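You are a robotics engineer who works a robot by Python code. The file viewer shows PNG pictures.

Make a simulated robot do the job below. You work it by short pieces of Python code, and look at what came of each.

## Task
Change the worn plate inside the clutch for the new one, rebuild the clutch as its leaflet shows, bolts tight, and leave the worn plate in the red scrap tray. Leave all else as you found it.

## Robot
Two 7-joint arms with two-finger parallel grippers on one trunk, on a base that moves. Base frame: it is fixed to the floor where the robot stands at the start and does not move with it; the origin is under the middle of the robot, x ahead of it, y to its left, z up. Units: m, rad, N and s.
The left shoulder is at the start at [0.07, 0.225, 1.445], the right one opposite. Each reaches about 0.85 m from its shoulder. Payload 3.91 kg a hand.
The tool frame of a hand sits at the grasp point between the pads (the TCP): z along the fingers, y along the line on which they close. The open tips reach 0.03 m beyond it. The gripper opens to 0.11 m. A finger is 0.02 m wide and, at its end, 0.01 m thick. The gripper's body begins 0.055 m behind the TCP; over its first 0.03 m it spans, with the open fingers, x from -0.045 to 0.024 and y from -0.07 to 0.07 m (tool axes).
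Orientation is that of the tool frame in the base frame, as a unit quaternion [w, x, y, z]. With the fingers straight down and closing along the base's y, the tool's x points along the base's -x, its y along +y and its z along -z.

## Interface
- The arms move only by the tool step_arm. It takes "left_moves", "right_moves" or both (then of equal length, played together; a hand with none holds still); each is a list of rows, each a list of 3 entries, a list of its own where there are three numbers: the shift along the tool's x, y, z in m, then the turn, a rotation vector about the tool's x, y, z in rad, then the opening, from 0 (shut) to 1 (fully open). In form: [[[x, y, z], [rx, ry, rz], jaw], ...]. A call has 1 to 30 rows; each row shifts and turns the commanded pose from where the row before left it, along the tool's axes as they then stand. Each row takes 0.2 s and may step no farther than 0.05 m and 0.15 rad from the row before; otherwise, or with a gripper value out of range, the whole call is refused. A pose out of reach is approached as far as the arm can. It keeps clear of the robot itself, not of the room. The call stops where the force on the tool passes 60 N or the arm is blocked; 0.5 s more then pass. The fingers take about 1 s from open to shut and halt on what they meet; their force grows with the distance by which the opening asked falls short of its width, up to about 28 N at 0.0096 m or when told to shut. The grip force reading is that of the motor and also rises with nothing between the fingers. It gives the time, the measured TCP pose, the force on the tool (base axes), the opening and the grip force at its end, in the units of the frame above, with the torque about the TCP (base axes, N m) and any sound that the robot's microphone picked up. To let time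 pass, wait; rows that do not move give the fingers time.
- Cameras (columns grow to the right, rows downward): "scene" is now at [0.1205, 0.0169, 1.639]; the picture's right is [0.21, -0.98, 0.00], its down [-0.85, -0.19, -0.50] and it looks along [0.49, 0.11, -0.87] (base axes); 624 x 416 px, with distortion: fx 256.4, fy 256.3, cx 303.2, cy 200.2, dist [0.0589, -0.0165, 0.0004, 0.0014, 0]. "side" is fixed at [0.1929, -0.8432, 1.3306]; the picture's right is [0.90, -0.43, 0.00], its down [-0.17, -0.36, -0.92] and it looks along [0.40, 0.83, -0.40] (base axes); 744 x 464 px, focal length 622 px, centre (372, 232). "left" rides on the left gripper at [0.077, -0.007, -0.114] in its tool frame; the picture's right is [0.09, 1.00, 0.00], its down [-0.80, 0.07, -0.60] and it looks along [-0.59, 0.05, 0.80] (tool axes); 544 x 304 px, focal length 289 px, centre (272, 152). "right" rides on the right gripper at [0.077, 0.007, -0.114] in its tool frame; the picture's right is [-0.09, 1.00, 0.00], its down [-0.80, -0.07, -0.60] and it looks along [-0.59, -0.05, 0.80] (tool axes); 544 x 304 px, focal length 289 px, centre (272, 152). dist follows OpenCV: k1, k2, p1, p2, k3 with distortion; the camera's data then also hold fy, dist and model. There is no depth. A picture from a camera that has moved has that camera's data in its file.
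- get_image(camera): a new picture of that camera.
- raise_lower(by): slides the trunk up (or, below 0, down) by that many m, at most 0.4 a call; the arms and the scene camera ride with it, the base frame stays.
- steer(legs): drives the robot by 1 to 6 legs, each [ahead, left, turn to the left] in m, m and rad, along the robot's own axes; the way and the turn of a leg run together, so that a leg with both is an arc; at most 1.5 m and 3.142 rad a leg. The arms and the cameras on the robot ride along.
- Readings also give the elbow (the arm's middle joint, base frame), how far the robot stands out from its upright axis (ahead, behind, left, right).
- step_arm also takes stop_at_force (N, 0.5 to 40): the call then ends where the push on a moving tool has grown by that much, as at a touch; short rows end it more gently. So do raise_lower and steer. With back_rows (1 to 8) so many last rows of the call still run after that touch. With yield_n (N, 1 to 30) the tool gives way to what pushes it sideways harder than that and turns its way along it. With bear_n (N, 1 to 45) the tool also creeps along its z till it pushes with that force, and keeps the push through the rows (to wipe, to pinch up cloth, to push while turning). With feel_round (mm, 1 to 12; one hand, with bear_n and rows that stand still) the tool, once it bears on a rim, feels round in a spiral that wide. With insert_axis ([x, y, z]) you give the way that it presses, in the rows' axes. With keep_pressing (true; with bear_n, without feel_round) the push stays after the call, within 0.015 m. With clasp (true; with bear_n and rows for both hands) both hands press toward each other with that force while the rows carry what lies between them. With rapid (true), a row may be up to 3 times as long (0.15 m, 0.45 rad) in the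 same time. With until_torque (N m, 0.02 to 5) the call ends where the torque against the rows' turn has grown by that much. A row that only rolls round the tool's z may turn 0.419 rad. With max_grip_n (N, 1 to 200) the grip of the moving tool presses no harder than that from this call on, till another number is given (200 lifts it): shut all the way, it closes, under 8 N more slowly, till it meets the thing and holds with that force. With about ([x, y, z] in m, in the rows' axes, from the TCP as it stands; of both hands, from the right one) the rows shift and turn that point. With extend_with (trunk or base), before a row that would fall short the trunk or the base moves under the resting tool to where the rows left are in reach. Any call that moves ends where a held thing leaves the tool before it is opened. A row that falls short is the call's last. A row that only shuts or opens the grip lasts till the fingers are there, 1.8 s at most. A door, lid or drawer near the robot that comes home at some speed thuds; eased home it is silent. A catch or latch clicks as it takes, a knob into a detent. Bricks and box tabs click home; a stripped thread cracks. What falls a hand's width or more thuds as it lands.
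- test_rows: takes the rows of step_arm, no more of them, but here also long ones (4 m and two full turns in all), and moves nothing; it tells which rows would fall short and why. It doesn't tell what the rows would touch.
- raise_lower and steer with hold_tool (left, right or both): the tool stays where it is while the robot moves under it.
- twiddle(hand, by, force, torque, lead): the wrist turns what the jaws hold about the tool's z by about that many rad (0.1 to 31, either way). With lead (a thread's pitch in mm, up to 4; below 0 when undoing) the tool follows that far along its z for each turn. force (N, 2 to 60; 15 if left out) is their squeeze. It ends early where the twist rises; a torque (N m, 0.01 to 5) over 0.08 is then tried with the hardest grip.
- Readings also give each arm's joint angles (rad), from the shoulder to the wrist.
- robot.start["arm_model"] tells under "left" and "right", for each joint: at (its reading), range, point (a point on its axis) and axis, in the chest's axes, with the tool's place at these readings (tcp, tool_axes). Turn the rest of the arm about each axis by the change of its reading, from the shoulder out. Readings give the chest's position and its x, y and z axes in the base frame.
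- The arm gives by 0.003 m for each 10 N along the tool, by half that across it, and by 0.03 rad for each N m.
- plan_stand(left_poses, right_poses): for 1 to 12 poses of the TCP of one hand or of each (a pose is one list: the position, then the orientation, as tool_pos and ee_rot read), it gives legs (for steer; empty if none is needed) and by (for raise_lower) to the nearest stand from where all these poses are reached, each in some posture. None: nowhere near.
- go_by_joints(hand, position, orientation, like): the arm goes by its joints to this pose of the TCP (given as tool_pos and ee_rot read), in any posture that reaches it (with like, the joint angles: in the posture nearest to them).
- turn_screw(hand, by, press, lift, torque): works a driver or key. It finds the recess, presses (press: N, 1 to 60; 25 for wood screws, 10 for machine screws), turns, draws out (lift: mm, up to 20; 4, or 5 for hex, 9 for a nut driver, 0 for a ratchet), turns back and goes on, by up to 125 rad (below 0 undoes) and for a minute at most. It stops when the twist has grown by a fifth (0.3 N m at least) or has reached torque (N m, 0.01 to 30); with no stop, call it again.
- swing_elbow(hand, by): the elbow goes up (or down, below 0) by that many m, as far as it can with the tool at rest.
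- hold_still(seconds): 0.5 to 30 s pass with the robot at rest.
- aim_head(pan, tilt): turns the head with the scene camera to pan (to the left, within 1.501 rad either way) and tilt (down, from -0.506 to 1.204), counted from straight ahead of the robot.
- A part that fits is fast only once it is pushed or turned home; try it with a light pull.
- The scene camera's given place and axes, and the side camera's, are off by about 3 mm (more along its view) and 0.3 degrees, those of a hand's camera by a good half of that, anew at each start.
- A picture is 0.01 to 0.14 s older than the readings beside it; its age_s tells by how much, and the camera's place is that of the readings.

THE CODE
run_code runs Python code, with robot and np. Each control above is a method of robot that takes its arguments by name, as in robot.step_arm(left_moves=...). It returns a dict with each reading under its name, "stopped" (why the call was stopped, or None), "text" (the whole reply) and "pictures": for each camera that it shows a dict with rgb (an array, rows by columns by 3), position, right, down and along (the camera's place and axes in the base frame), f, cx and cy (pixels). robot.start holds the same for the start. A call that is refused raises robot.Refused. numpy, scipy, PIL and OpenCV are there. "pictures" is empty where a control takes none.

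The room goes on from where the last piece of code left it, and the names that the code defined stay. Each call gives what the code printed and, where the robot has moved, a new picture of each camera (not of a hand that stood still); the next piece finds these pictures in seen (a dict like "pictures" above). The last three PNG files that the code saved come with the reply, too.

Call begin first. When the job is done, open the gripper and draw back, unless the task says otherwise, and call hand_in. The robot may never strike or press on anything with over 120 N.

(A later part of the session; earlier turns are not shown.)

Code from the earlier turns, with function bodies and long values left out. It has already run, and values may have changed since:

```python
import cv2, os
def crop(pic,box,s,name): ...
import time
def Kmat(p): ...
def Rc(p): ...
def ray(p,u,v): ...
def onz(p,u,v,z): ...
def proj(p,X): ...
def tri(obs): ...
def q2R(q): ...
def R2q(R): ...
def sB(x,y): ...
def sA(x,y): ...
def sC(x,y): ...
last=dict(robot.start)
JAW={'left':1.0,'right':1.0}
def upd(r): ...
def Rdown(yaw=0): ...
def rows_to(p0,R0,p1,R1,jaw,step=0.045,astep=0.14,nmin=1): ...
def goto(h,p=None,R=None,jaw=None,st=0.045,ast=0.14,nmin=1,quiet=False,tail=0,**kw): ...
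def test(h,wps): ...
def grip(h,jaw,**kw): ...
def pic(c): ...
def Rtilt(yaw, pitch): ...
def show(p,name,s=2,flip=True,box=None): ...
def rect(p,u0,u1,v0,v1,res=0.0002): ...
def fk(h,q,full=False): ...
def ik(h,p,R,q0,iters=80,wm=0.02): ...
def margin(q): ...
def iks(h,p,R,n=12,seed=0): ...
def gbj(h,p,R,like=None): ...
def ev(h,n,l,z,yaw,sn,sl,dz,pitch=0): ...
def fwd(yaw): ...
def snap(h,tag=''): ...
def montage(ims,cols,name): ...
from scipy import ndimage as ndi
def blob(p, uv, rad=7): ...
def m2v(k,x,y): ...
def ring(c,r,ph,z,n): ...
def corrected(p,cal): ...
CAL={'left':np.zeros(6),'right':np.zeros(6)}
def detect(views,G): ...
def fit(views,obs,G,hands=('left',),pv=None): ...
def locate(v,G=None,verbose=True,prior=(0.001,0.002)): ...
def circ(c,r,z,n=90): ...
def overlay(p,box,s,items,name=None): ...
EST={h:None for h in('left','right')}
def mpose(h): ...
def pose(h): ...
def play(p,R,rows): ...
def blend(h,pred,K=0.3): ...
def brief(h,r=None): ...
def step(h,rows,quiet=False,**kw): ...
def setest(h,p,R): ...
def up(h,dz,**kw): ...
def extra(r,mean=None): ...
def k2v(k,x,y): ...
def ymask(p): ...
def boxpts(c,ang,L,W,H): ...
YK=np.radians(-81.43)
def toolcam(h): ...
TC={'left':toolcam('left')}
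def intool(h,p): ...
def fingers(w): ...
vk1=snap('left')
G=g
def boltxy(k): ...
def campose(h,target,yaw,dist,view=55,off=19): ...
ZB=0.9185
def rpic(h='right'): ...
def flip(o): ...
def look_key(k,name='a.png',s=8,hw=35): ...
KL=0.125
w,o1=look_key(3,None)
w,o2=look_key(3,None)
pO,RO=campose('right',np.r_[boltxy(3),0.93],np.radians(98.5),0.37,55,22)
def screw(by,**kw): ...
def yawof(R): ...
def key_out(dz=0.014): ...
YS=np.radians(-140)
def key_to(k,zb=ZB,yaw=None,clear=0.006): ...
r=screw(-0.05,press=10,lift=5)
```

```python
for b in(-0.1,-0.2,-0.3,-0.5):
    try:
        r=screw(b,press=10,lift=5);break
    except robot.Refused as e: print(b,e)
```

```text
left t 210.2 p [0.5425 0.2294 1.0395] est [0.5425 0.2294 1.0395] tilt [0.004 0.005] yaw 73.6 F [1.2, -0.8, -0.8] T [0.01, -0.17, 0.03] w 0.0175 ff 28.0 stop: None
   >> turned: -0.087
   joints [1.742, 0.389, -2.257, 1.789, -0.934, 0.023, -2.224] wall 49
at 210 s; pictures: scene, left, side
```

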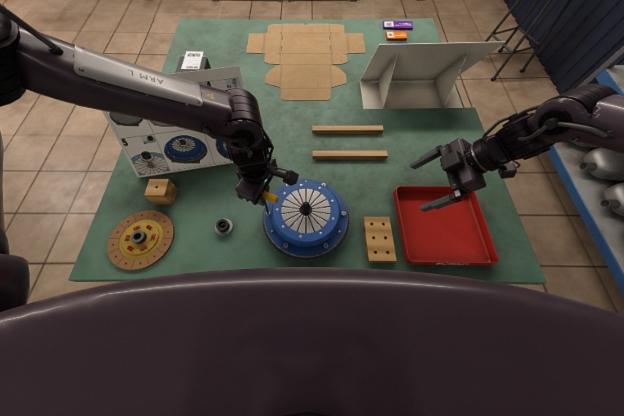

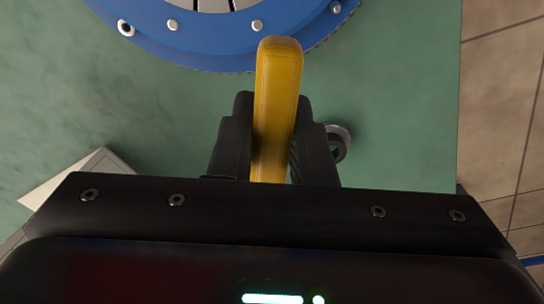

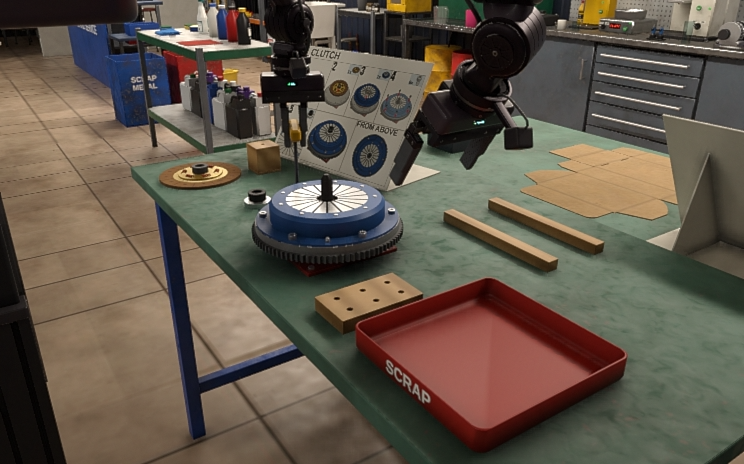

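```python
def roll(a,n=1,dz=0,**kw):
    r=step('left',[[[0,0,dz/n],[0,0,a/n],0.0]]*n,quiet=True,**kw)
    p,R=mpose('left');print('yaw %.1f'%np.degrees(yawof(R)),'z',p[2],'F',last['left_force'],'T',last['left_ft_torque'],'w',last['left_gripper_width'],'j7',last['left_joint angles'][6]);return r
step('left',[[[0,0,0.001],[0,0,0],0.0]])
for i in range(12):
    r=roll(-0.06)
    if r['stopped'] or abs(last['left_ft_torque'][2])>2.5: break
```

```text
left t 210.5 p [0.5423 0.2294 1.0395] est [0.5424 0.2294 1.0388] tilt [0.004 0.005] yaw 73.6 F [0.7, 0.7, -0.9] T [0.05, -0.14, 0.02] w 0.0175 ff 27.8 stop: None
yaw 77.1 z 1.0376 F [1.8, 0.0, 0.9] T [-0.01, -0.16, -0.06] w 0.0175 j7 -2.168
yaw 80.3 z 1.0392 F [0.8, 1.1, 1.7] T [0.04, -0.18, -0.16] w 0.0175 j7 -2.117
yaw 83.7 z 1.0392 F [-0.1, -0.6, 2.8] T [-0.04, -0.05, -0.16] w 0.0175 j7 -2.059
yaw 87.2 z 1.0392 F [0.7, 0.1, 1.6] T [-0.08, -0.03, -0.1] w 0.0175 j7 -2.007
yaw 90.5 z 1.0392 F [-0.7, 0.7, 2.0] T [0.07, 0.05, -0.09] w 0.0175 j7 -1.951
yaw 94.0 z 1.0392 F [-0.1, 0.0, 1.6] T [-0.06, -0.01, -0.07] w 0.0175 j7 -1.902
yaw 97.7 z 1.0392 F [1.3, -0.2, 1.5] T [-0.04, -0.03, -0.01] w 0.0175 j7 -1.84
yaw 101.3 z 1.0392 F [-0.6, 1.8, 0.8] T [0.11, -0.01, -0.06] w 0.0175 j7 -1.78
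yaw 104.5 z 1.0392 F [-1.4, 0.8, 2.7] T [0.01, 0.03, -0.03] w 0.0175 j7 -1.733
yaw 108.0 z 1.0393 F [0.8, -0.5, 0.6] T [-0.03, -0.03, -0.04] w 0.0175 j7 -1.672
yaw 111.3 z 1.0393 F [0.1, -0.2, 1.8] T [-0.03, 0.03, -0.01] w 0.0175 j7 -1.614
yaw 115.0 z 1.0374 F [-0.1, -0.4, 1.9] T [-0.06, 0.04, -0.01] w 0.0175 j7 -1.567
at 216 s; pictures: scene, left, side
```

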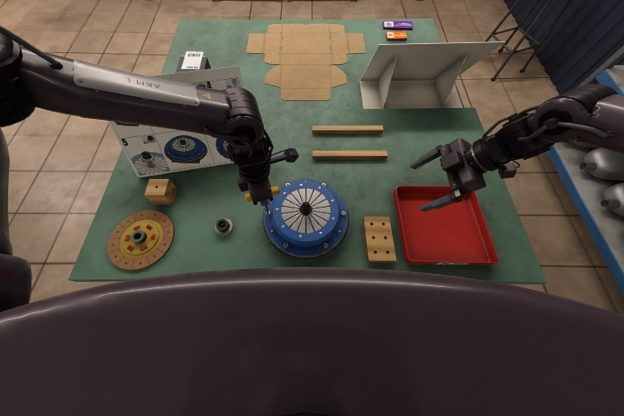

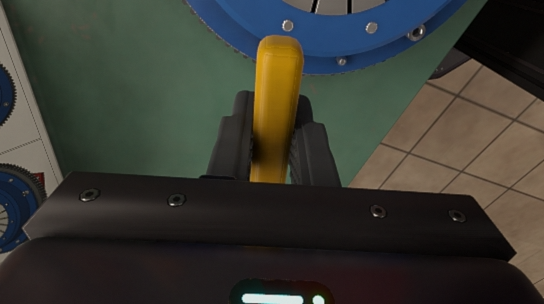

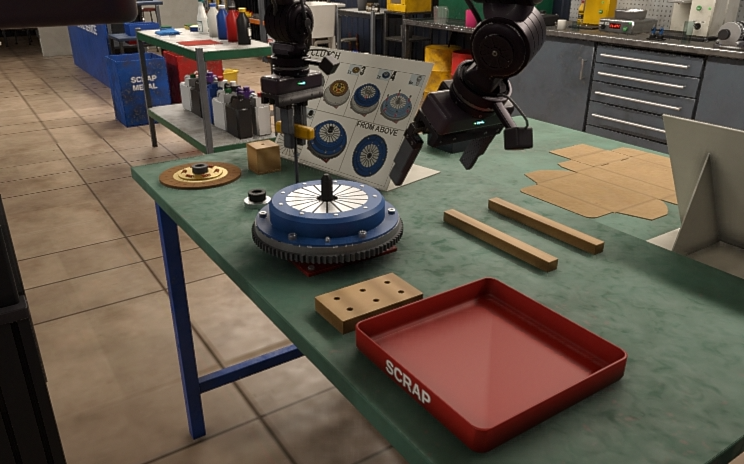

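```python
roll(-2.4,12,dz=-0.0005,until_torque=0.5)
TURNED={0:-3.2,1:0,2:0,3:-2.97,4:0,5:0}
TC['left']['position']=TC['left']['position']+np.array([0,0.0006,0])
def truepose(h,verbose=True):
    p=rpic(h);vc=corrected(p,CAL[h]);n=len([o for o in detect([p],G) if o[1]=='r'])
    w=locate(p,verbose=False,prior=(0.0012,0.0015))
    R=Rc(w)@Rc(TC[h]).T;t=w['position']-R@TC[h]['position']
    if verbose: print('  true',h,n,'rivets',t,'tilt',R[:2,2].round(4),'d(est)',((t-pose(h)[0])*1000).round(1))
    return t,R,n,w
key_out();key_to(4,yaw=np.radians(-150))
t,R,n,w=truepose('left');tip=t+R[:,2]*KL;print(tip,boltxy(4))
print(last['left_joint angles'])
```

```text
yaw -107.4 z 1.0399 F [0.2, -0.2, 2.4] T [-0.14, 0.0, -0.02] w 0.0175 j7 0.714
left t 226.0 p [0.6664 0.0736 1.0489] est [0.6654 0.0744 1.0493] tilt [-0.002 -0.001] yaw -149.9 F [0.1, 0.1, -0.8] T [0.02, 0.03, 0.0] w 0.0175 ff 27.8 stop: None
  true left 5 rivets [0.666  0.0745 1.0493] tilt [-0.0004 -0.0008] d(est) [0.6 0.1 0. ]
[0.666  0.0744 0.9243] [0.665  0.0747]
[1.581, -0.211, -2.147, 0.942, -1.086, 0.333, 0.042]
at 226 s; pictures: scene, left, side
```

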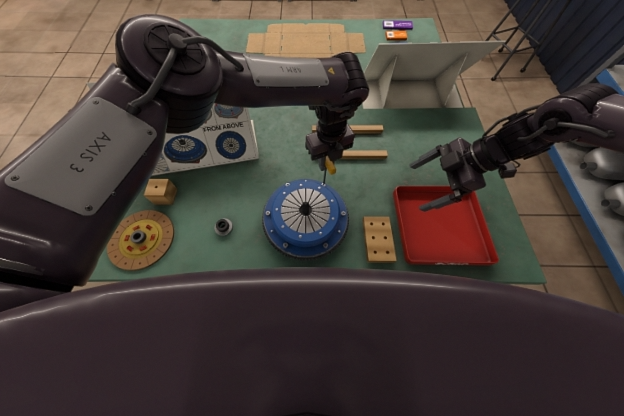

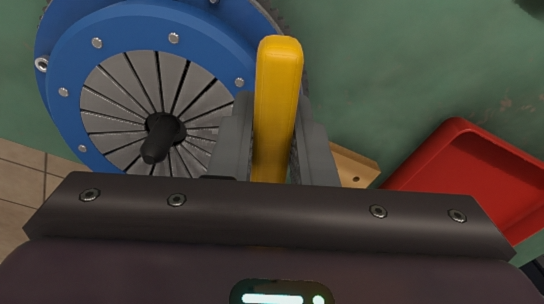

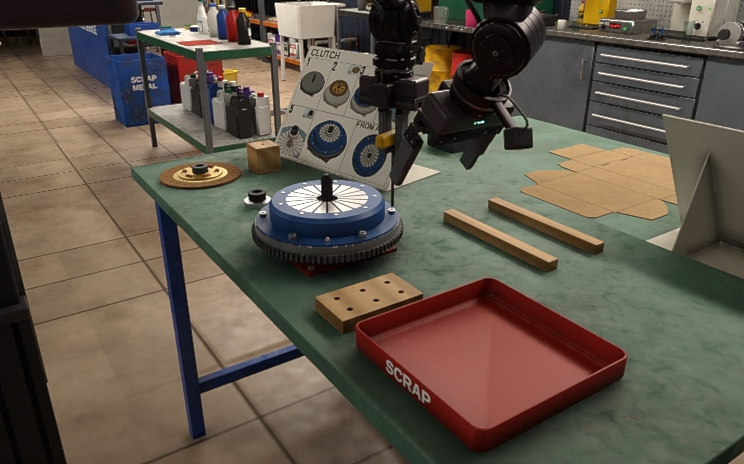

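```python
def shift(h,d,n=1,jaw=None,**kw):
    p,R=pose(h);s=R.T@np.array(d,float)/n
    return step(h,[[list(s),[0,0,0],JAW[h] if jaw is None else jaw]]*n,**kw)
setest('left',t,pose('left')[1])
shift('left',np.r_[boltxy(4)-tip[:2],0],quiet=True)
for i in range(5):
    shift('left',[0,0,-0.0015 if i else -0.003],quiet=True);print(last['left_tool_pos'],last['left_force'],last['left_ft_torque'])
    if last['left_force'][2]>3: break
```

```text
[0.6646, 0.0741, 1.0452] [-0.7, 0.7, -1.0] [0.01, -0.02, -0.01]
[0.6639, 0.0744, 1.0442] [-0.3, 0.3, -0.5] [0.03, 0.01, 0.0]
[0.6647, 0.0744, 1.0439] [0.7, 0.1, -0.9] [-0.06, -0.06, -0.01]
[0.665, 0.0739, 1.0432] [0.3, -1.3, 0.1] [0.04, -0.05, 0.0]
[0.6652, 0.074, 1.0427] [0.5, 1.1, 4.4] [0.09, -0.07, 0.01]
at 229 s; pictures: scene, left, side
```

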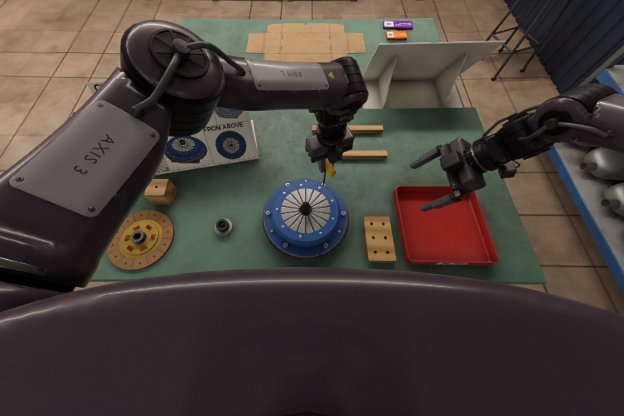

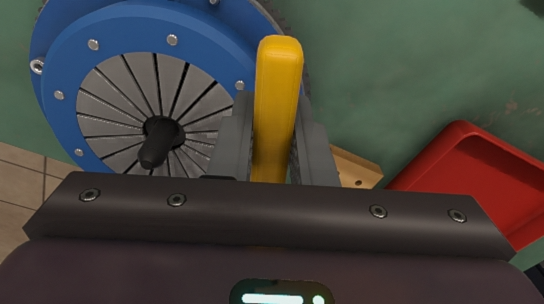

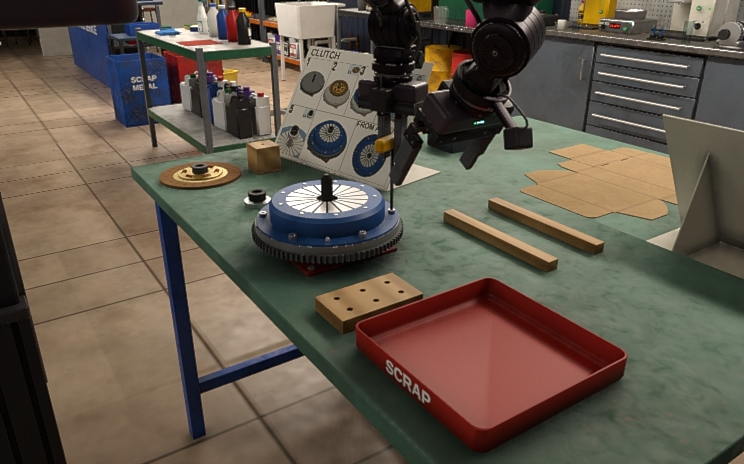

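```python
shift('left',[0,0,-0.0005],quiet=True)
for i in range(20):
    r=roll(-0.06)
    if last['left_force'][2]<1.5 or abs(last['left_ft_torque'][2])>0.1 or r['stopped']: break
```

```text
yaw -146.8 z 1.0427 F [0.5, 0.6, 5.1] T [0.09, 0.04, 0.0] w 0.0175 j7 0.08
yaw -143.2 z 1.0428 F [-0.3, -0.2, 3.0] T [0.08, -0.01, 0.02] w 0.0175 j7 0.131
yaw -139.7 z 1.0428 F [0.1, 0.8, 3.7] T [0.07, 0.03, -0.03] w 0.0175 j7 0.18
yaw -136.3 z 1.0427 F [0.5, 0.2, 4.9] T [0.08, 0.04, -0.02] w 0.0175 j7 0.23
yaw -132.7 z 1.0427 F [0.5, 1.1, 5.4] T [0.12, -0.13, -0.03] w 0.0175 j7 0.286
yaw -129.7 z 1.0418 F [-0.2, 1.2, 3.6] T [0.1, 0.03, -0.01] w 0.0175 j7 0.316
yaw -126.3 z 1.0421 F [0.7, 0.1, 4.9] T [0.03, 0.05, -0.02] w 0.0175 j7 0.367
yaw -122.8 z 1.042 F [0.2, 1.1, 4.2] T [0.12, -0.02, 0.0] w 0.0175 j7 0.417
yaw -119.0 z 1.0419 F [0.2, 1.0, 5.0] T [0.08, 0.03, 0.04] w 0.0175 j7 0.471
yaw -115.6 z 1.0396 F [0.5, 0.8, -0.2] T [0.01, 0.04, 0.03] w 0.0175 j7 0.525
at 235 s; pictures: scene, left, side
```

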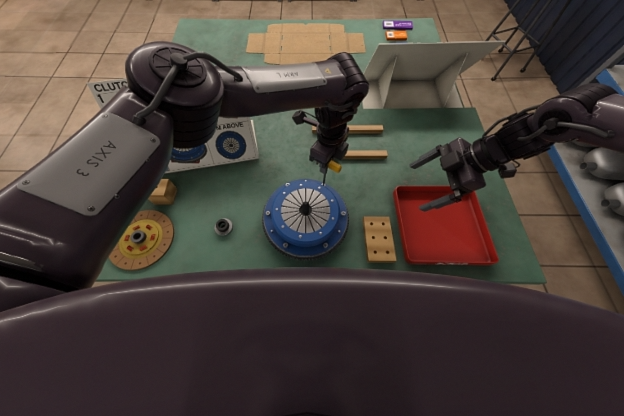

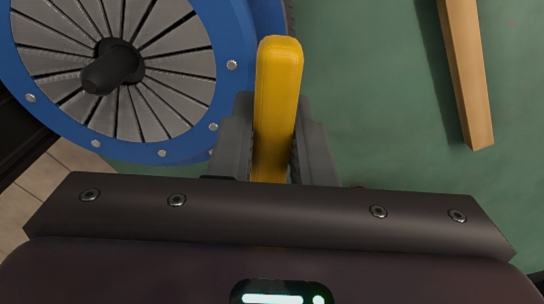

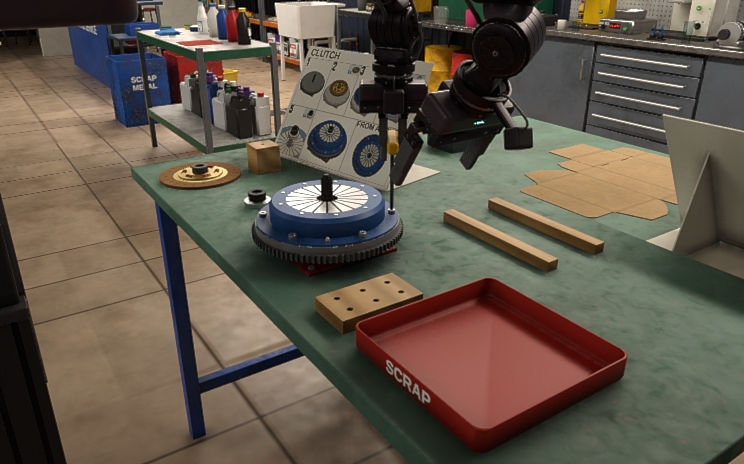

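```python
for i in range(4):
    shift('left',[0,0,-0.001],quiet=True);print(last['left_tool_pos'],last['left_force'])
    if last['left_force'][2]>2.5: break
for i in range(22):
    r=roll(-0.03)
    if r['stopped'] or abs(last['left_ft_torque'][2])>2.5: break
```

```text
[0.6639, 0.0749, 1.0401] [0.3, 0.2, -0.1]
[0.6648, 0.074, 1.0386] [-0.2, 0.0, -0.3]
[0.6647, 0.074, 1.0384] [-0.3, -0.1, 2.2]
[0.6647, 0.0741, 1.0384] [0.4, 0.5, 5.6]
yaw -114.1 z 1.0391 F [0.1, 0.8, 7.1] T [0.11, -0.01, -0.03] w 0.0175 j7 0.543
yaw -112.3 z 1.0391 F [0.4, 0.0, 7.0] T [0.11, 0.01, -0.02] w 0.0175 j7 0.571
yaw -110.6 z 1.0376 F [-0.2, 0.0, 7.6] T [0.06, -0.02, -0.05] w 0.0175 j7 0.595
yaw -109.2 z 1.0376 F [0.5, 1.9, 8.1] T [0.12, -0.01, -0.01] w 0.0175 j7 0.616
yaw -107.2 z 1.0386 F [0.0, 1.1, 7.3] T [0.08, 0.04, -0.02] w 0.0175 j7 0.646
yaw -105.4 z 1.0386 F [1.3, 1.0, 8.1] T [0.13, -0.1, -0.08] w 0.0175 j7 0.667
yaw -103.6 z 1.0386 F [1.0, 0.8, 7.6] T [0.09, -0.03, -0.16] w 0.0175 j7 0.698
yaw -102.3 z 1.038 F [0.5, 0.6, 6.9] T [0.06, 0.02, -0.16] w 0.0175 j7 0.712
yaw -100.6 z 1.038 F [-0.3, 1.3, 7.3] T [0.12, -0.05, -0.16] w 0.0175 j7 0.738
yaw -98.9 z 1.038 F [-0.7, -0.7, 7.3] T [0.05, -0.01, -0.14] w 0.0175 j7 0.766
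yaw -97.1 z 1.038 F [-0.6, 0.1, 5.7] T [0.07, 0.02, -0.12] w 0.0175 j7 0.792
yaw -95.4 z 1.038 F [0.6, 0.8, 6.4] T [0.04, -0.04, -0.12] w 0.0175 j7 0.819
yaw -93.6 z 1.038 F [0.1, 0.2, 6.9] T [0.07, -0.01, -0.12] w 0.0175 j7 0.845
yaw -91.9 z 1.038 F [0.7, -0.6, 6.8] T [0.06, 0.01, -0.09] w 0.0175 j7 0.873
yaw -90.1 z 1.038 F [0.9, 0.2, 7.6] T [0.03, -0.1, -0.1] w 0.0175 j7 0.897
yaw -88.2 z 1.038 F [0.0, 0.0, 4.3] T [0.03, -0.08, -0.12] w 0.0175 j7 0.923
yaw -86.6 z 1.038 F [0.5, 0.1, 7.4] T [0.19, 0.08, -0.1] w 0.0175 j7 0.946
yaw -85.4 z 1.038 F [2.4, 1.3, 7.1] T [0.09, -0.01, -0.08] w 0.0175 j7 0.97
yaw -83.4 z 1.038 F [1.0, 0.7, 7.5] T [0.18, -0.1, -0.08] w 0.0175 j7 0.995
yaw -81.4 z 1.038 F [1.2, 0.8, 6.9] T [0.11, -0.02, -0.07] w 0.0175 j7 1.03
yaw -79.9 z 1.038 F [1.0, 1.0, 2.8] T [0.15, -0.04, -0.09] w 0.0175 j7 1.047
yaw -77.8 z 1.038 F [1.4, 0.3, 5.0] T [0.09, -0.03, -0.02] w 0.0175 j7 1.08
at 248 s; pictures: scene, left, side
```

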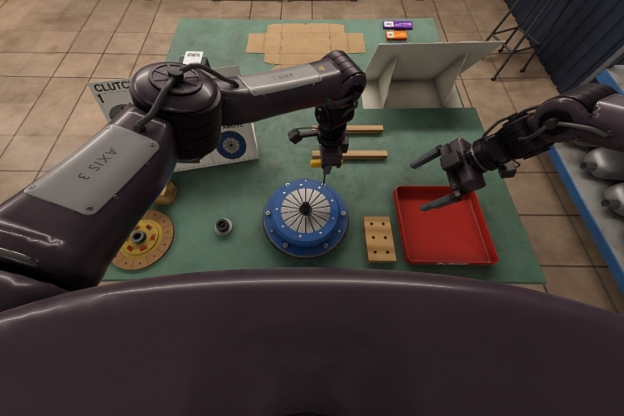

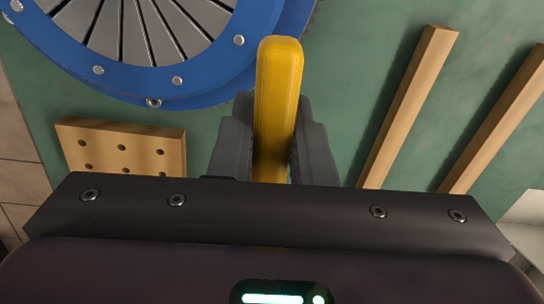

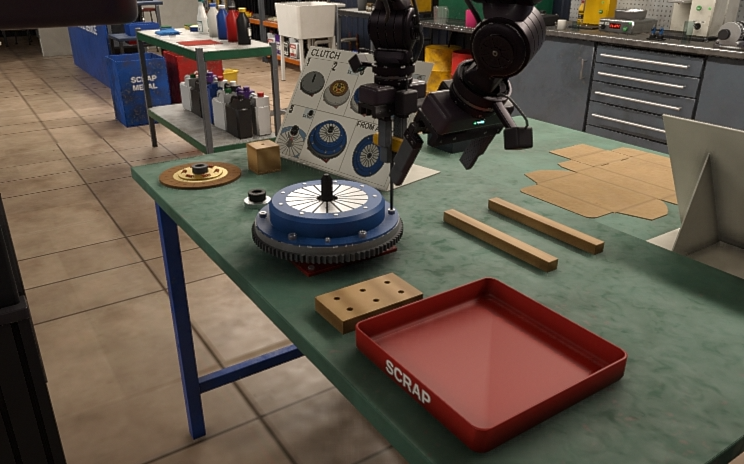

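```python
roll(-1.5,8,dz=-0.0018,until_torque=0.5);TURNED[4]=-2.0
def yaw_for_j7(j7):
    # yaw (unwrapped, relative to now) that puts joint 7 at j7
    return j7-last['left_joint angles'][6]
def roll_free(dyaw):
    n=max(1,int(np.ceil(abs(dyaw)/0.4)))
    return step('left',[[[0,0,0],[0,0,-dyaw/n],0.0]]*n,quiet=True)
def key_over(k,zb,j7=-2.3,clear=0.004):
    p,R=pose('left');y=yawof(R)
    if np.linalg.norm(p[:2]-boltxy(k))>0.01:
        goto('left',[p[0],p[1],1.125],Rdown(y),quiet=True)
        goto('left',np.r_[boltxy(k),1.125],Rdown(y),quiet=True)
        goto('left',np.r_[boltxy(k),zb+KL+0.02],Rdown(y),quiet=True)
    roll_free(yaw_for_j7(j7));y=yawof(pose('left')[1])
    goto('left',np.r_[boltxy(k),zb+KL+clear],Rdown(y),st=0.01,stop_at_force=5,quiet=True)
    for it in range(3):
        t,R,n,w=truepose('left',False);tip=t+R@KTIP;e=boltxy(k)-tip[:2]
        print('  bolt',k,'rivets',n,'err mm',(e*1000).round(1),'tip z',tip[2].round(4))
        if n>=2: setest('left',t,pose('left')[1])
        if np.linalg.norm(e)<0.0004 or n<2: break
        shift('left',np.r_[e,0],quiet=True)
KTIP=np.array([0,0,KL])
def touch(maxd=0.012,F=3):
    for i in range(int(maxd/0.001)):
        shift('left',[0,0,-0.001],quiet=True)
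        if last['left_force'][2]>F: break
    return truepose('left',False)[0][2]
def seat(sgn=-1,F=5):
    z0=touch()
    r=step('left',[[[0,0,0],[0,0,sgn*0.06],0.0]]*20,bear_n=F,until_torque=0.45,quiet=True)
    z1=truepose('left',False)[0][2]
    print('  touch z %.4f seated z %.4f'%(z0,z1),'F',last['left_force'],'T',last['left_ft_torque'],'j7',last['left_joint angles'][6],r['stopped'])
    return z0,z1
key_out();key_over(1,ZB)
z0,z1=seat()
```

```text
yaw 8.3 z 1.0383 F [1.4, 0.1, 2.6] T [0.1, -0.12, -0.04] w 0.0175 j7 2.459
left t 253.4 p [0.5345 0.1258 1.1227] est [0.5345 0.1258 1.1227] tilt [-0.004 -0.   ] yaw 7.7 F [-0.4, 0.2, -0.5] T [0.05, 0.01, 0.01] w 0.0175 ff 28.9 stop: None
   >> left hand out of reach, approached as far as the arm can: row 4 (row 4: joint 5, 7 at its end (1 is at the shoulder); short by 0.011 m and 0.0 rad)
left t 254.1 p [0.5273 0.1313 1.1166] est [0.5273 0.1313 1.1166] tilt [-0.006 -0.006] yaw 7.7 F [-0.2, -0.1, -1.3] T [-0.02, -0.04, -0.03] w 0.0175 ff 28.0 stop: None
   >> left hand out of reach, approached as far as the arm can: row 1 (row 1: joint 5, 7 at its end (1 is at the shoulder); short by 0.024 m and 0.0 rad)
left t 261.2 p [0.4733 0.1514 1.0688] est [0.4733 0.1514 1.0688] tilt [-0.004 -0.   ] yaw 62.4 F [-0.8, -0.4, -1.4] T [0.02, 0.03, 0.01] w 0.0175 ff 28.2 stop: stopped in row 9 (left hand): the force on the tool changed by as much as was asked; the commanded pose now lies on the row's line, as far along as the tool got
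left t 261.2 p [0.4733 0.1514 1.0688] est [0.4733 0.1514 1.0688] tilt [-0.004 -0.   ] yaw 62.4 F [-0.8, -0.4, -1.4] T [0.02, 0.03, 0.01] w 0.0175 ff 28.2 stop: stopped in row 9 (left hand): the force on the tool changed by as much as was asked; the commanded pose now lies on the row's line, as far along as the tool got
  bolt 1 rivets 3 err mm [-19.3   8.5] tip z 0.9433
  bolt 1 rivets 4 err mm [-0.5  0.7] tip z 0.9419
  bolt 1 rivets 4 err mm [-0.1  0. ] tip z 0.9425
  touch z 1.0550 seated z 1.0387 F [0.4, -0.2, -1.6] T [-0.05, 0.0, 0.05] j7 -0.934 None
at 274 s; pictures: scene, left, side
```

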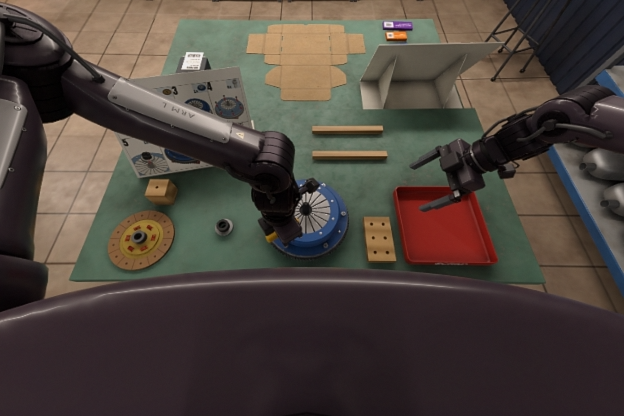

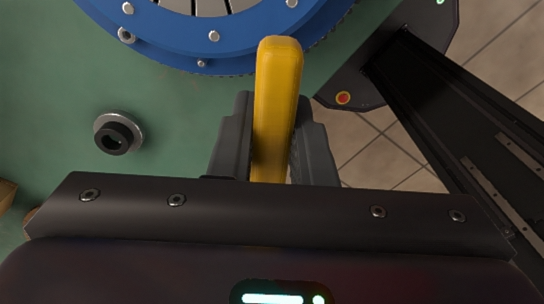

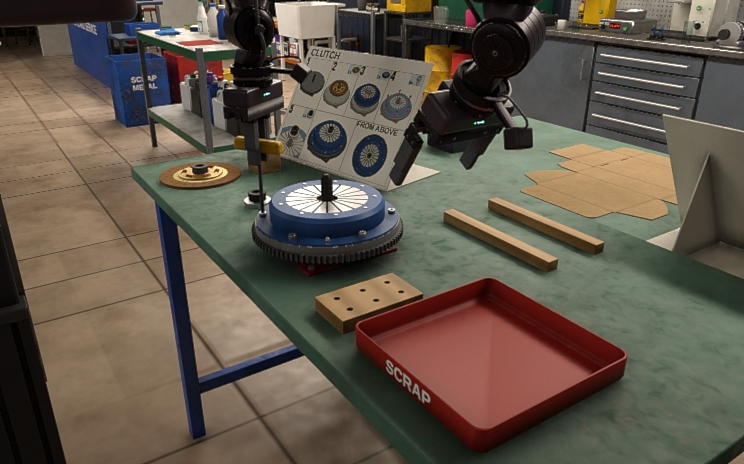

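```python
class Abort(Exception): pass
def go(h,p=None,R=None,**kw):
    kw.setdefault('quiet',True);r=goto(h,p,R,**kw)
    if r['stopped'] or 'out of reach' in r['text']: raise Abort(r['stopped'] or 'out of reach')
    return r
def handle_state(p=None):
    p=p or pic('left');m=ymask(p)[20:140,235:320]
    lab,n=ndi.label(m);m=lab==(np.bincount(lab.ravel())[1:].argmax()+1);m=ndi.binary_fill_holes(m)
    top=np.mean([np.nonzero(m[:,c])[0].min() for c in range(36,54)])+20
    return round(float(top),2),round(float(np.nonzero(m[40])[0].mean()+235),1),int(m[40].sum())
print(handle_state(vk1),handle_state())
def key_over(k,zb,j7=-2.3,clear=0.004):
    p,R=pose('left');y=yawof(R)
    if np.linalg.norm(p[:2]-boltxy(k))>0.01:
        go('left',[p[0],p[1],max(p[2],1.075)],Rdown(y))
        roll_free(yaw_for_j7(-1.0));y=yawof(pose('left')[1])
        go('left',[p[0],p[1],1.125],Rdown(y))
        go('left',np.r_[boltxy(k),1.125],Rdown(y))
        go('left',np.r_[boltxy(k),zb+KL+0.02],Rdown(y))
    roll_free(yaw_for_j7(j7));y=yawof(pose('left')[1])
    go('left',np.r_[boltxy(k),zb+KL+clear],Rdown(y),st=0.01,stop_at_force=5)
    for it in range(3):
        t,R,n,w=truepose('left',False);tip=t+R@KTIP;e=boltxy(k)-tip[:2]
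        print('  bolt',k,'rivets',n,'err mm',(e*1000).round(1),'tip z',tip[2].round(4))
        if np.linalg.norm(e)>0.004: raise Abort('far off')
        if n>=2: setest('left',t,pose('left')[1])
        if np.linalg.norm(e)<0.0004 or n<2: break
        shift('left',np.r_[e,0],quiet=True)
roll(-2.0,8,dz=-0.0004,until_torque=0.5);TURNED[1]=-2.6
key_out();key_over(5,ZB);z0,z1=seat()
if z1<1.0405: roll(-2.0,8,dz=-0.0004,until_torque=0.5);TURNED[5]=-2.6
```

```text
(35.11, 279.5, 46) (39.11, 280.0, 45)
yaw -114.1 z 1.0392 F [0.4, -1.0, -2.6] T [-0.14, 0.03, -0.02] w 0.0175 j7 0.983
  bolt 5 rivets 2 err mm [1.4 1.3] tip z 0.923
  bolt 5 rivets 2 err mm [-0.2  0.3] tip z 0.9227
  touch z 1.0410 seated z 1.0385 F [-2.1, 0.5, 4.9] T [0.01, 0.1, -0.05] j7 -1.29 None
yaw -100.6 z 1.0388 F [-1.4, -1.4, 5.9] T [-0.1, 0.21, -0.03] w 0.0175 j7 0.602
at 298 s; pictures: scene, left, side
```

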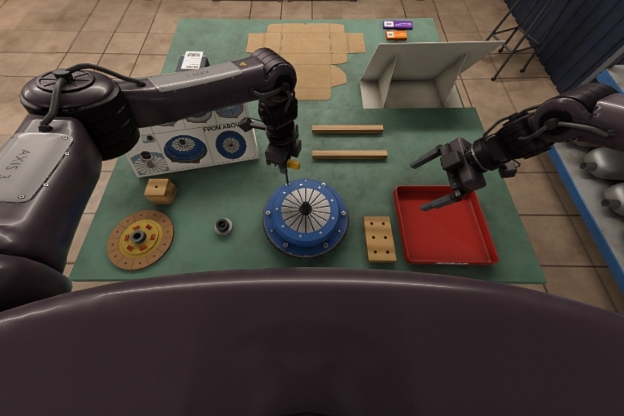

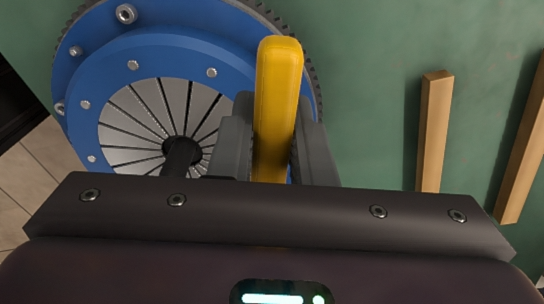

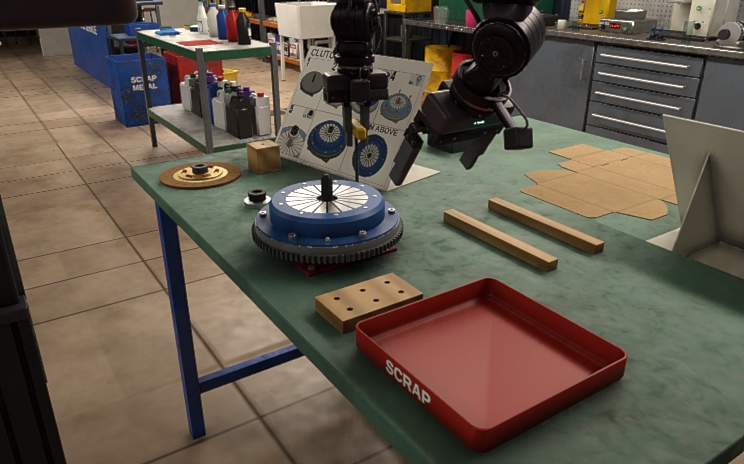

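```python
key_out();key_over(2,ZB,j7=-2.4);z0,z1=seat()
def stroke(a,F=4,tq=0.45,da=0.3):
    n=int(np.ceil(abs(a)/da))
    r=step('left',[[[0,0,0],[0,0,a/n],0.0]]*n,bear_n=F,until_torque=tq,quiet=True)
    t,R,nr,w=truepose('left',False)
    print('  stroke %.2f'%a,'z %.4f (%d) read %.4f'%(t[2],nr,last['left_tool_pos'][2]),'F',last['left_force'],'T',last['left_ft_torque'],'j7',last['left_joint angles'][6],r['stopped'] or '');extra(r)
    if nr>=2: setest('left',t,pose('left')[1])
    return t[2],r
def back(k,a,z):
    # lift out, roll back, come down to just over the head
    key_out(0.008);roll_free(a)
    y=yawof(pose('left')[1])
    go('left',np.r_[boltxy(k),z+0.006],Rdown(y))
    t,R,n,w=truepose('left',False);e=boltxy(k)-(t+R@KTIP)[:2]
    if n>=2 and np.linalg.norm(e)<0.004:
        setest('left',t,pose('left')[1]);shift('left',np.r_[e,z+0.0035-t[2]],quiet=True)
    else: shift('left',[0,0,-0.0025],quiet=True)
    return e
if z1<1.0405:
    z,r=stroke(-3.9)
    for i in range(2):
        e=back(2,-5.32,z);print(e*1000,last['left_joint angles'])
        z,r=stroke(-5.32)
```

```text
bolt 2 rivets 2 err mm [0.7 1.5] tip z 0.9225
  bolt 2 rivets 2 err mm [ 0.4 -0.5] tip z 0.9221
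  bolt 2 rivets 4 err mm [-0.1 -0.3] tip z 0.9221
  touch z 1.0431 seated z 1.0421 F [-0.7, 0.3, 1.6] T [0.0, 0.08, -0.03] j7 -1.237 None
at 318 s; pictures: scene, left, side
```

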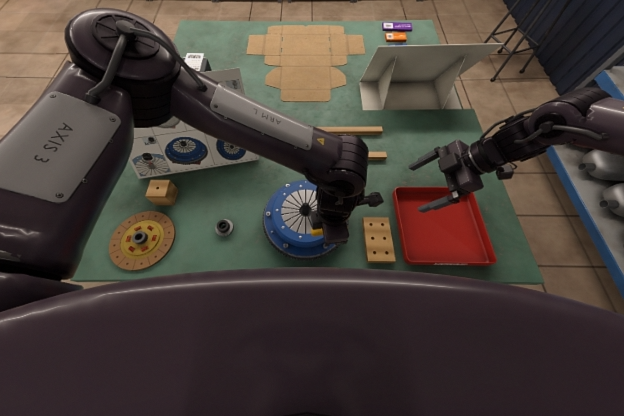

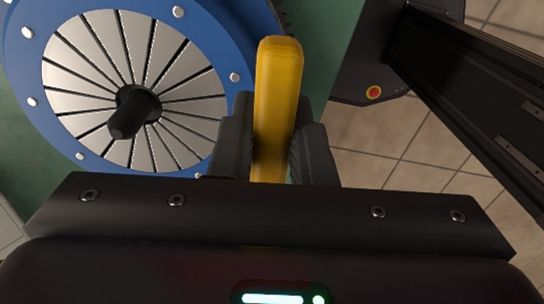

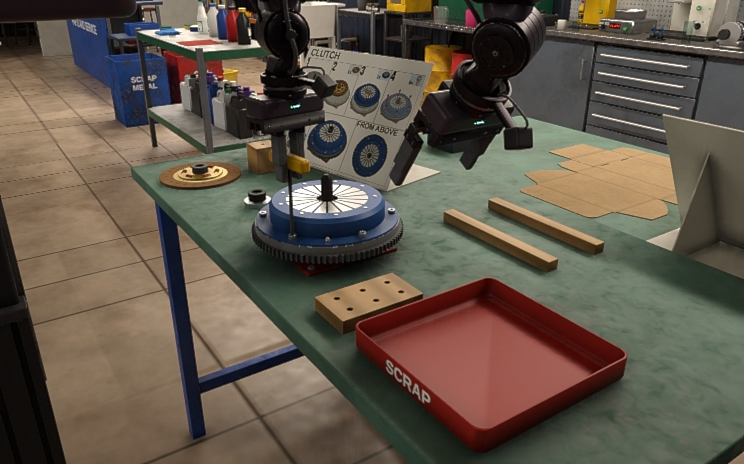

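```python
t,R,n,w=truepose('left');print(t+R@KTIP,boltxy(2))
w,o=look_key(2,None,10,30)
s_=pic('side');o2=cv2.resize(s_['rgb'][190:260,270:315],None,fx=14,fy=14,interpolation=cv2.INTER_CUBIC)
montage([o,o2],2,'a.png')
```

```text
true left 5 rivets [0.4714 0.0453 1.0422] tilt [-0.0111 -0.006 ] d(est) [ 0.3 -1.8  1.3]
[0.47   0.0446 0.9172] [0.4697 0.0456]
locate 4 [-0.1312  0.6152  0.5623 -1.1761  0.0802  1.0873] rms 0.13698210100594918
at 318 s; pictures: a.png
```

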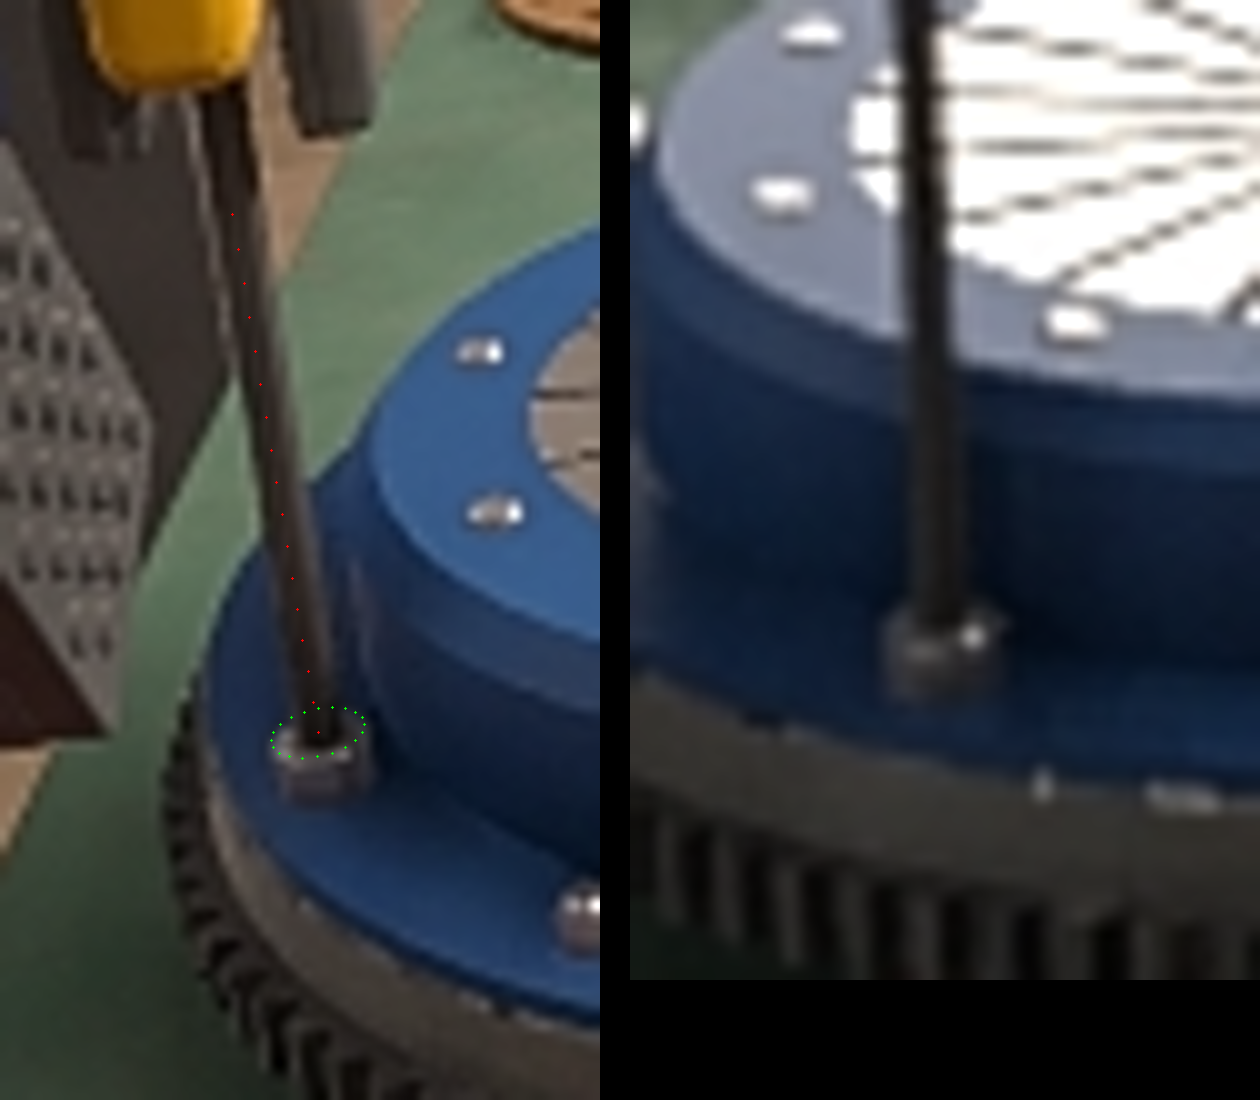

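```python
key_out(0.006);key_over(2,ZB,j7=-1.0,clear=0.005)
r=screw(-25,press=8,lift=5)
t,R,n,w=truepose('left')
w,o=look_key(2,'a.png',10,30)
```

```text
bolt 2 rivets 4 err mm [-1.   0.7] tip z 0.9237
  bolt 2 rivets 4 err mm [-0.6  0.7] tip z 0.9239
  bolt 2 rivets 4 err mm [0.6 0.7] tip z 0.9242
left t 387.3 p [0.4706 0.0454 1.0474] est [0.4706 0.0454 1.0474] tilt [-0.017  0.006] yaw -38.4 F [-0.4, -0.7, -0.3] T [-0.02, 0.0, 0.01] w 0.0175 ff 28.5 stop: None
   >> turned: -16.144
   joints [1.223, 0.047, -1.67, 1.627, -1.484, -0.342, 2.332] wall 127
  true left 2 rivets [0.4701 0.0463 1.0472] tilt [-0.0175  0.0058] d(est) [-0.5  0.9 -0.2]
locate 5 [ 0.1981  0.0973  0.6554 -0.3202  1.1355  0.3776] rms 0.2022935723189776
at 387 s; pictures: scene, right, left, side, a.png
```

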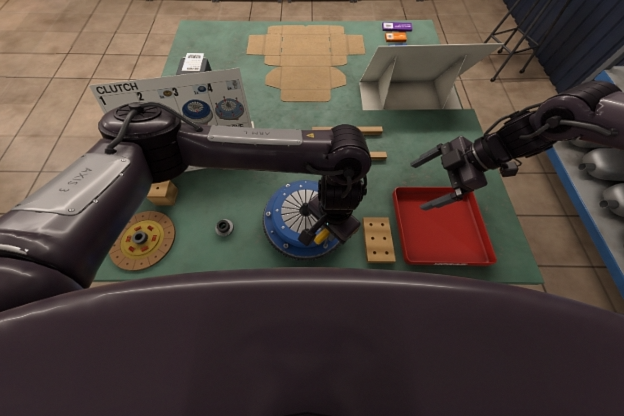

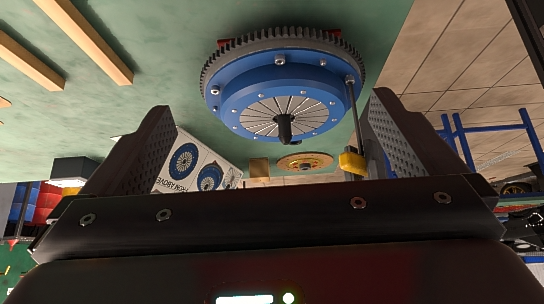

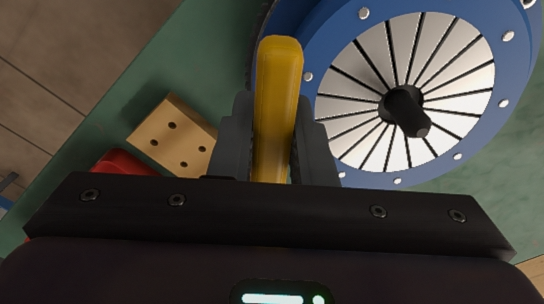

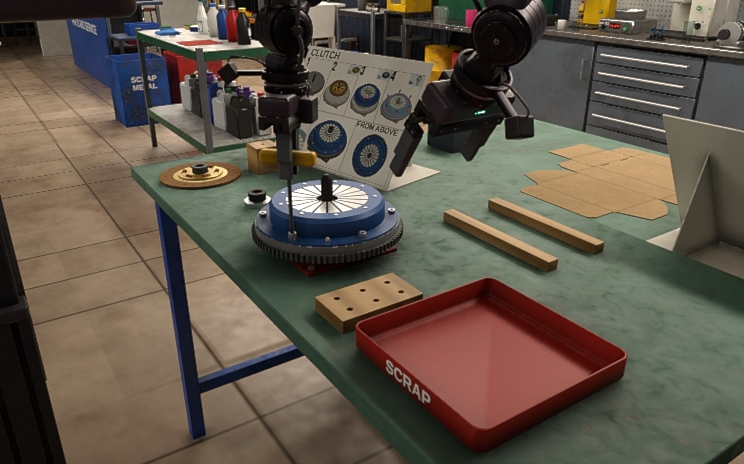

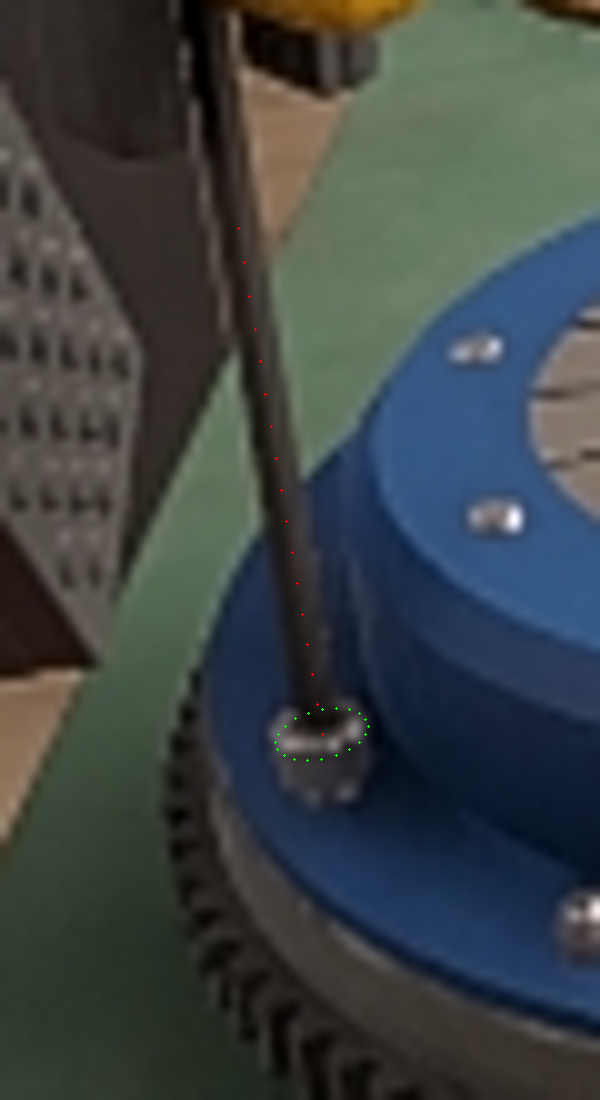

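```python
go('left',np.r_[boltxy(2),1.075],Rdown(yawof(pose('left')[1])))
roll_free(yaw_for_j7(0.0))
r=upd(robot.swing_elbow(hand='left',by=0.08));print(last['left_joint angles'],last['left_elbow'])
pO2,RO2=campose('right',np.r_[(boltxy(2)+boltxy(3))/2,0.92],np.radians(85),0.27,65,22);print(pO2)
go('right',pO2,RO2)
def heads(ks,h='right',name='a.png',s=12,zs=None):
    w=locate(rpic(h));ims=[]
    for k in ks:
        b=boltxy(k);uv=proj(w,np.r_[b,0.92])
        ims.append(flip(overlay(w,(uv[0]-18,uv[1]-22,uv[0]+18,uv[1]+28),s,[circ(b,.0065,ZB,30),circ(b,.0065,ZB+0.005,30),circ(b,.0065,ZB+0.010,30),circ(b,.0065,ZB-0.008,30)])))
    montage(ims,len(ks),name);return w
heads([2,3,4])
```

```text
[2.065, -0.311, -2.342, 1.847, -0.581, 0.237, 0.429] [0.4307, 0.2287, 1.5687]
[ 0.5201 -0.0861  1.0032]
locate 2 [-0.458   0.507   0.1139 -0.5427 -0.3632 -0.0518] rms 0.03236882960806029
at 393 s; pictures: scene, right, left, side, a.png
```

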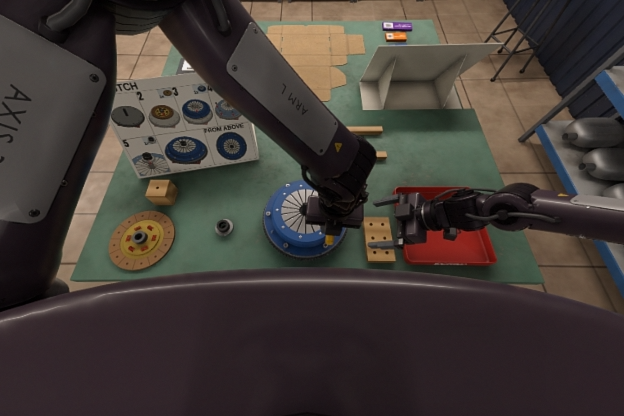

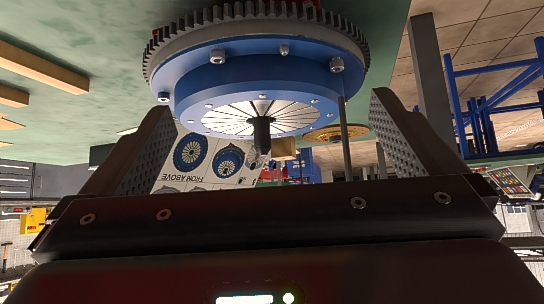

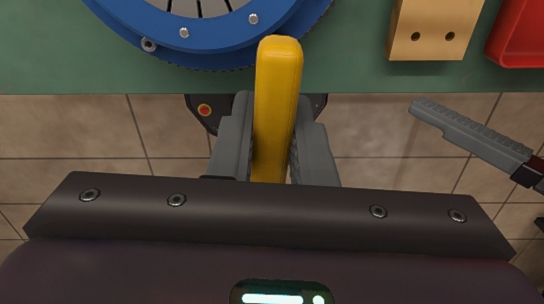

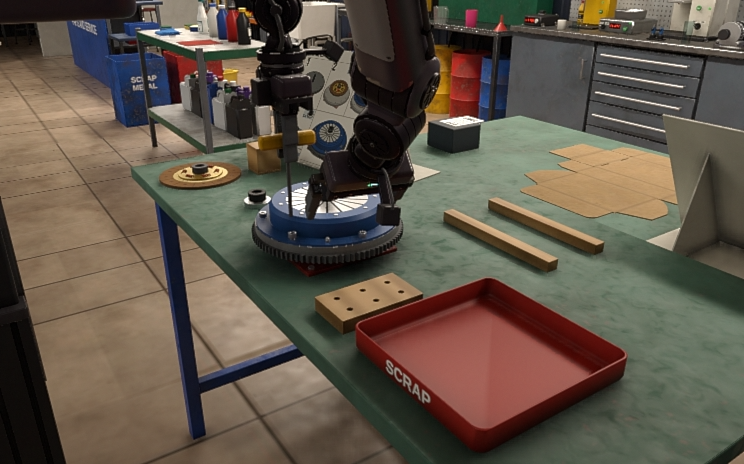

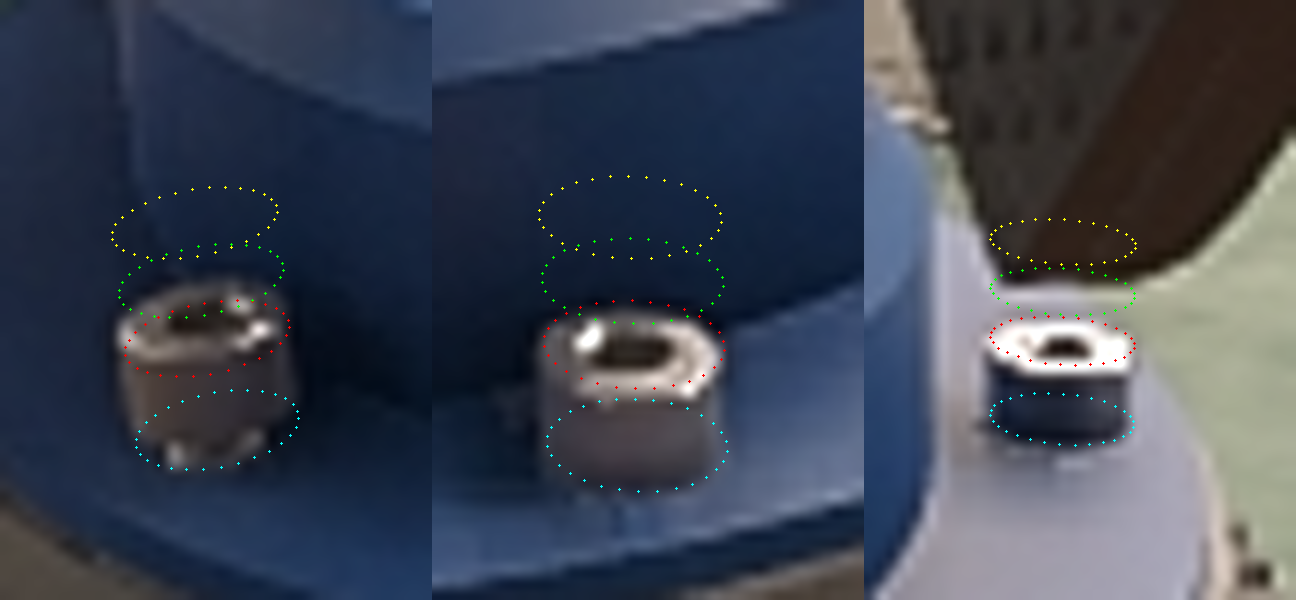

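```python
pO2,RO2=campose('right',np.r_[(boltxy(2)+boltxy(3))/2,0.92],np.radians(85),0.31,65,22)
go('right',pO2,RO2)
t0=time.time()
key_over(2,ZB+0.0025,j7=-2.4);print(last['left_joint angles'])
z0,z1=seat()
z,r=stroke(-3.7)
print(last['left_joint angles'],time.time()-t0)
w,o=look_key(2,'a.png',10,30)
```

```text
  bolt 2 rivets 2 err mm [0.8 0.7] tip z 0.9239
  bolt 2 rivets 2 err mm [0.6 0.7] tip z 0.9244
  bolt 2 rivets 2 err mm [-1.  -0.2] tip z 0.9241
[1.854, -0.201, -2.244, 1.787, -0.806, 0.124, -2.55]
  touch z 1.0413 seated z 1.0414 F [0.3, -0.2, 4.7] T [-0.01, -0.04, -0.01] j7 -1.48 None
  stroke -3.70 z 1.0424 (3) read 1.0427 F [0.0, 0.2, 5.9] T [0.02, 0.09, -0.04] j7 2.005 
[1.216, 0.052, -1.663, 1.642, -1.487, -0.367, 2.005] 31.716394901275635
locate 1 [ 0.128   0.038  -0.0199 -0.0549  0.2017  0.0319] rms 0.004986762254203813
at 410 s; pictures: scene, right, left, side, a.png
```

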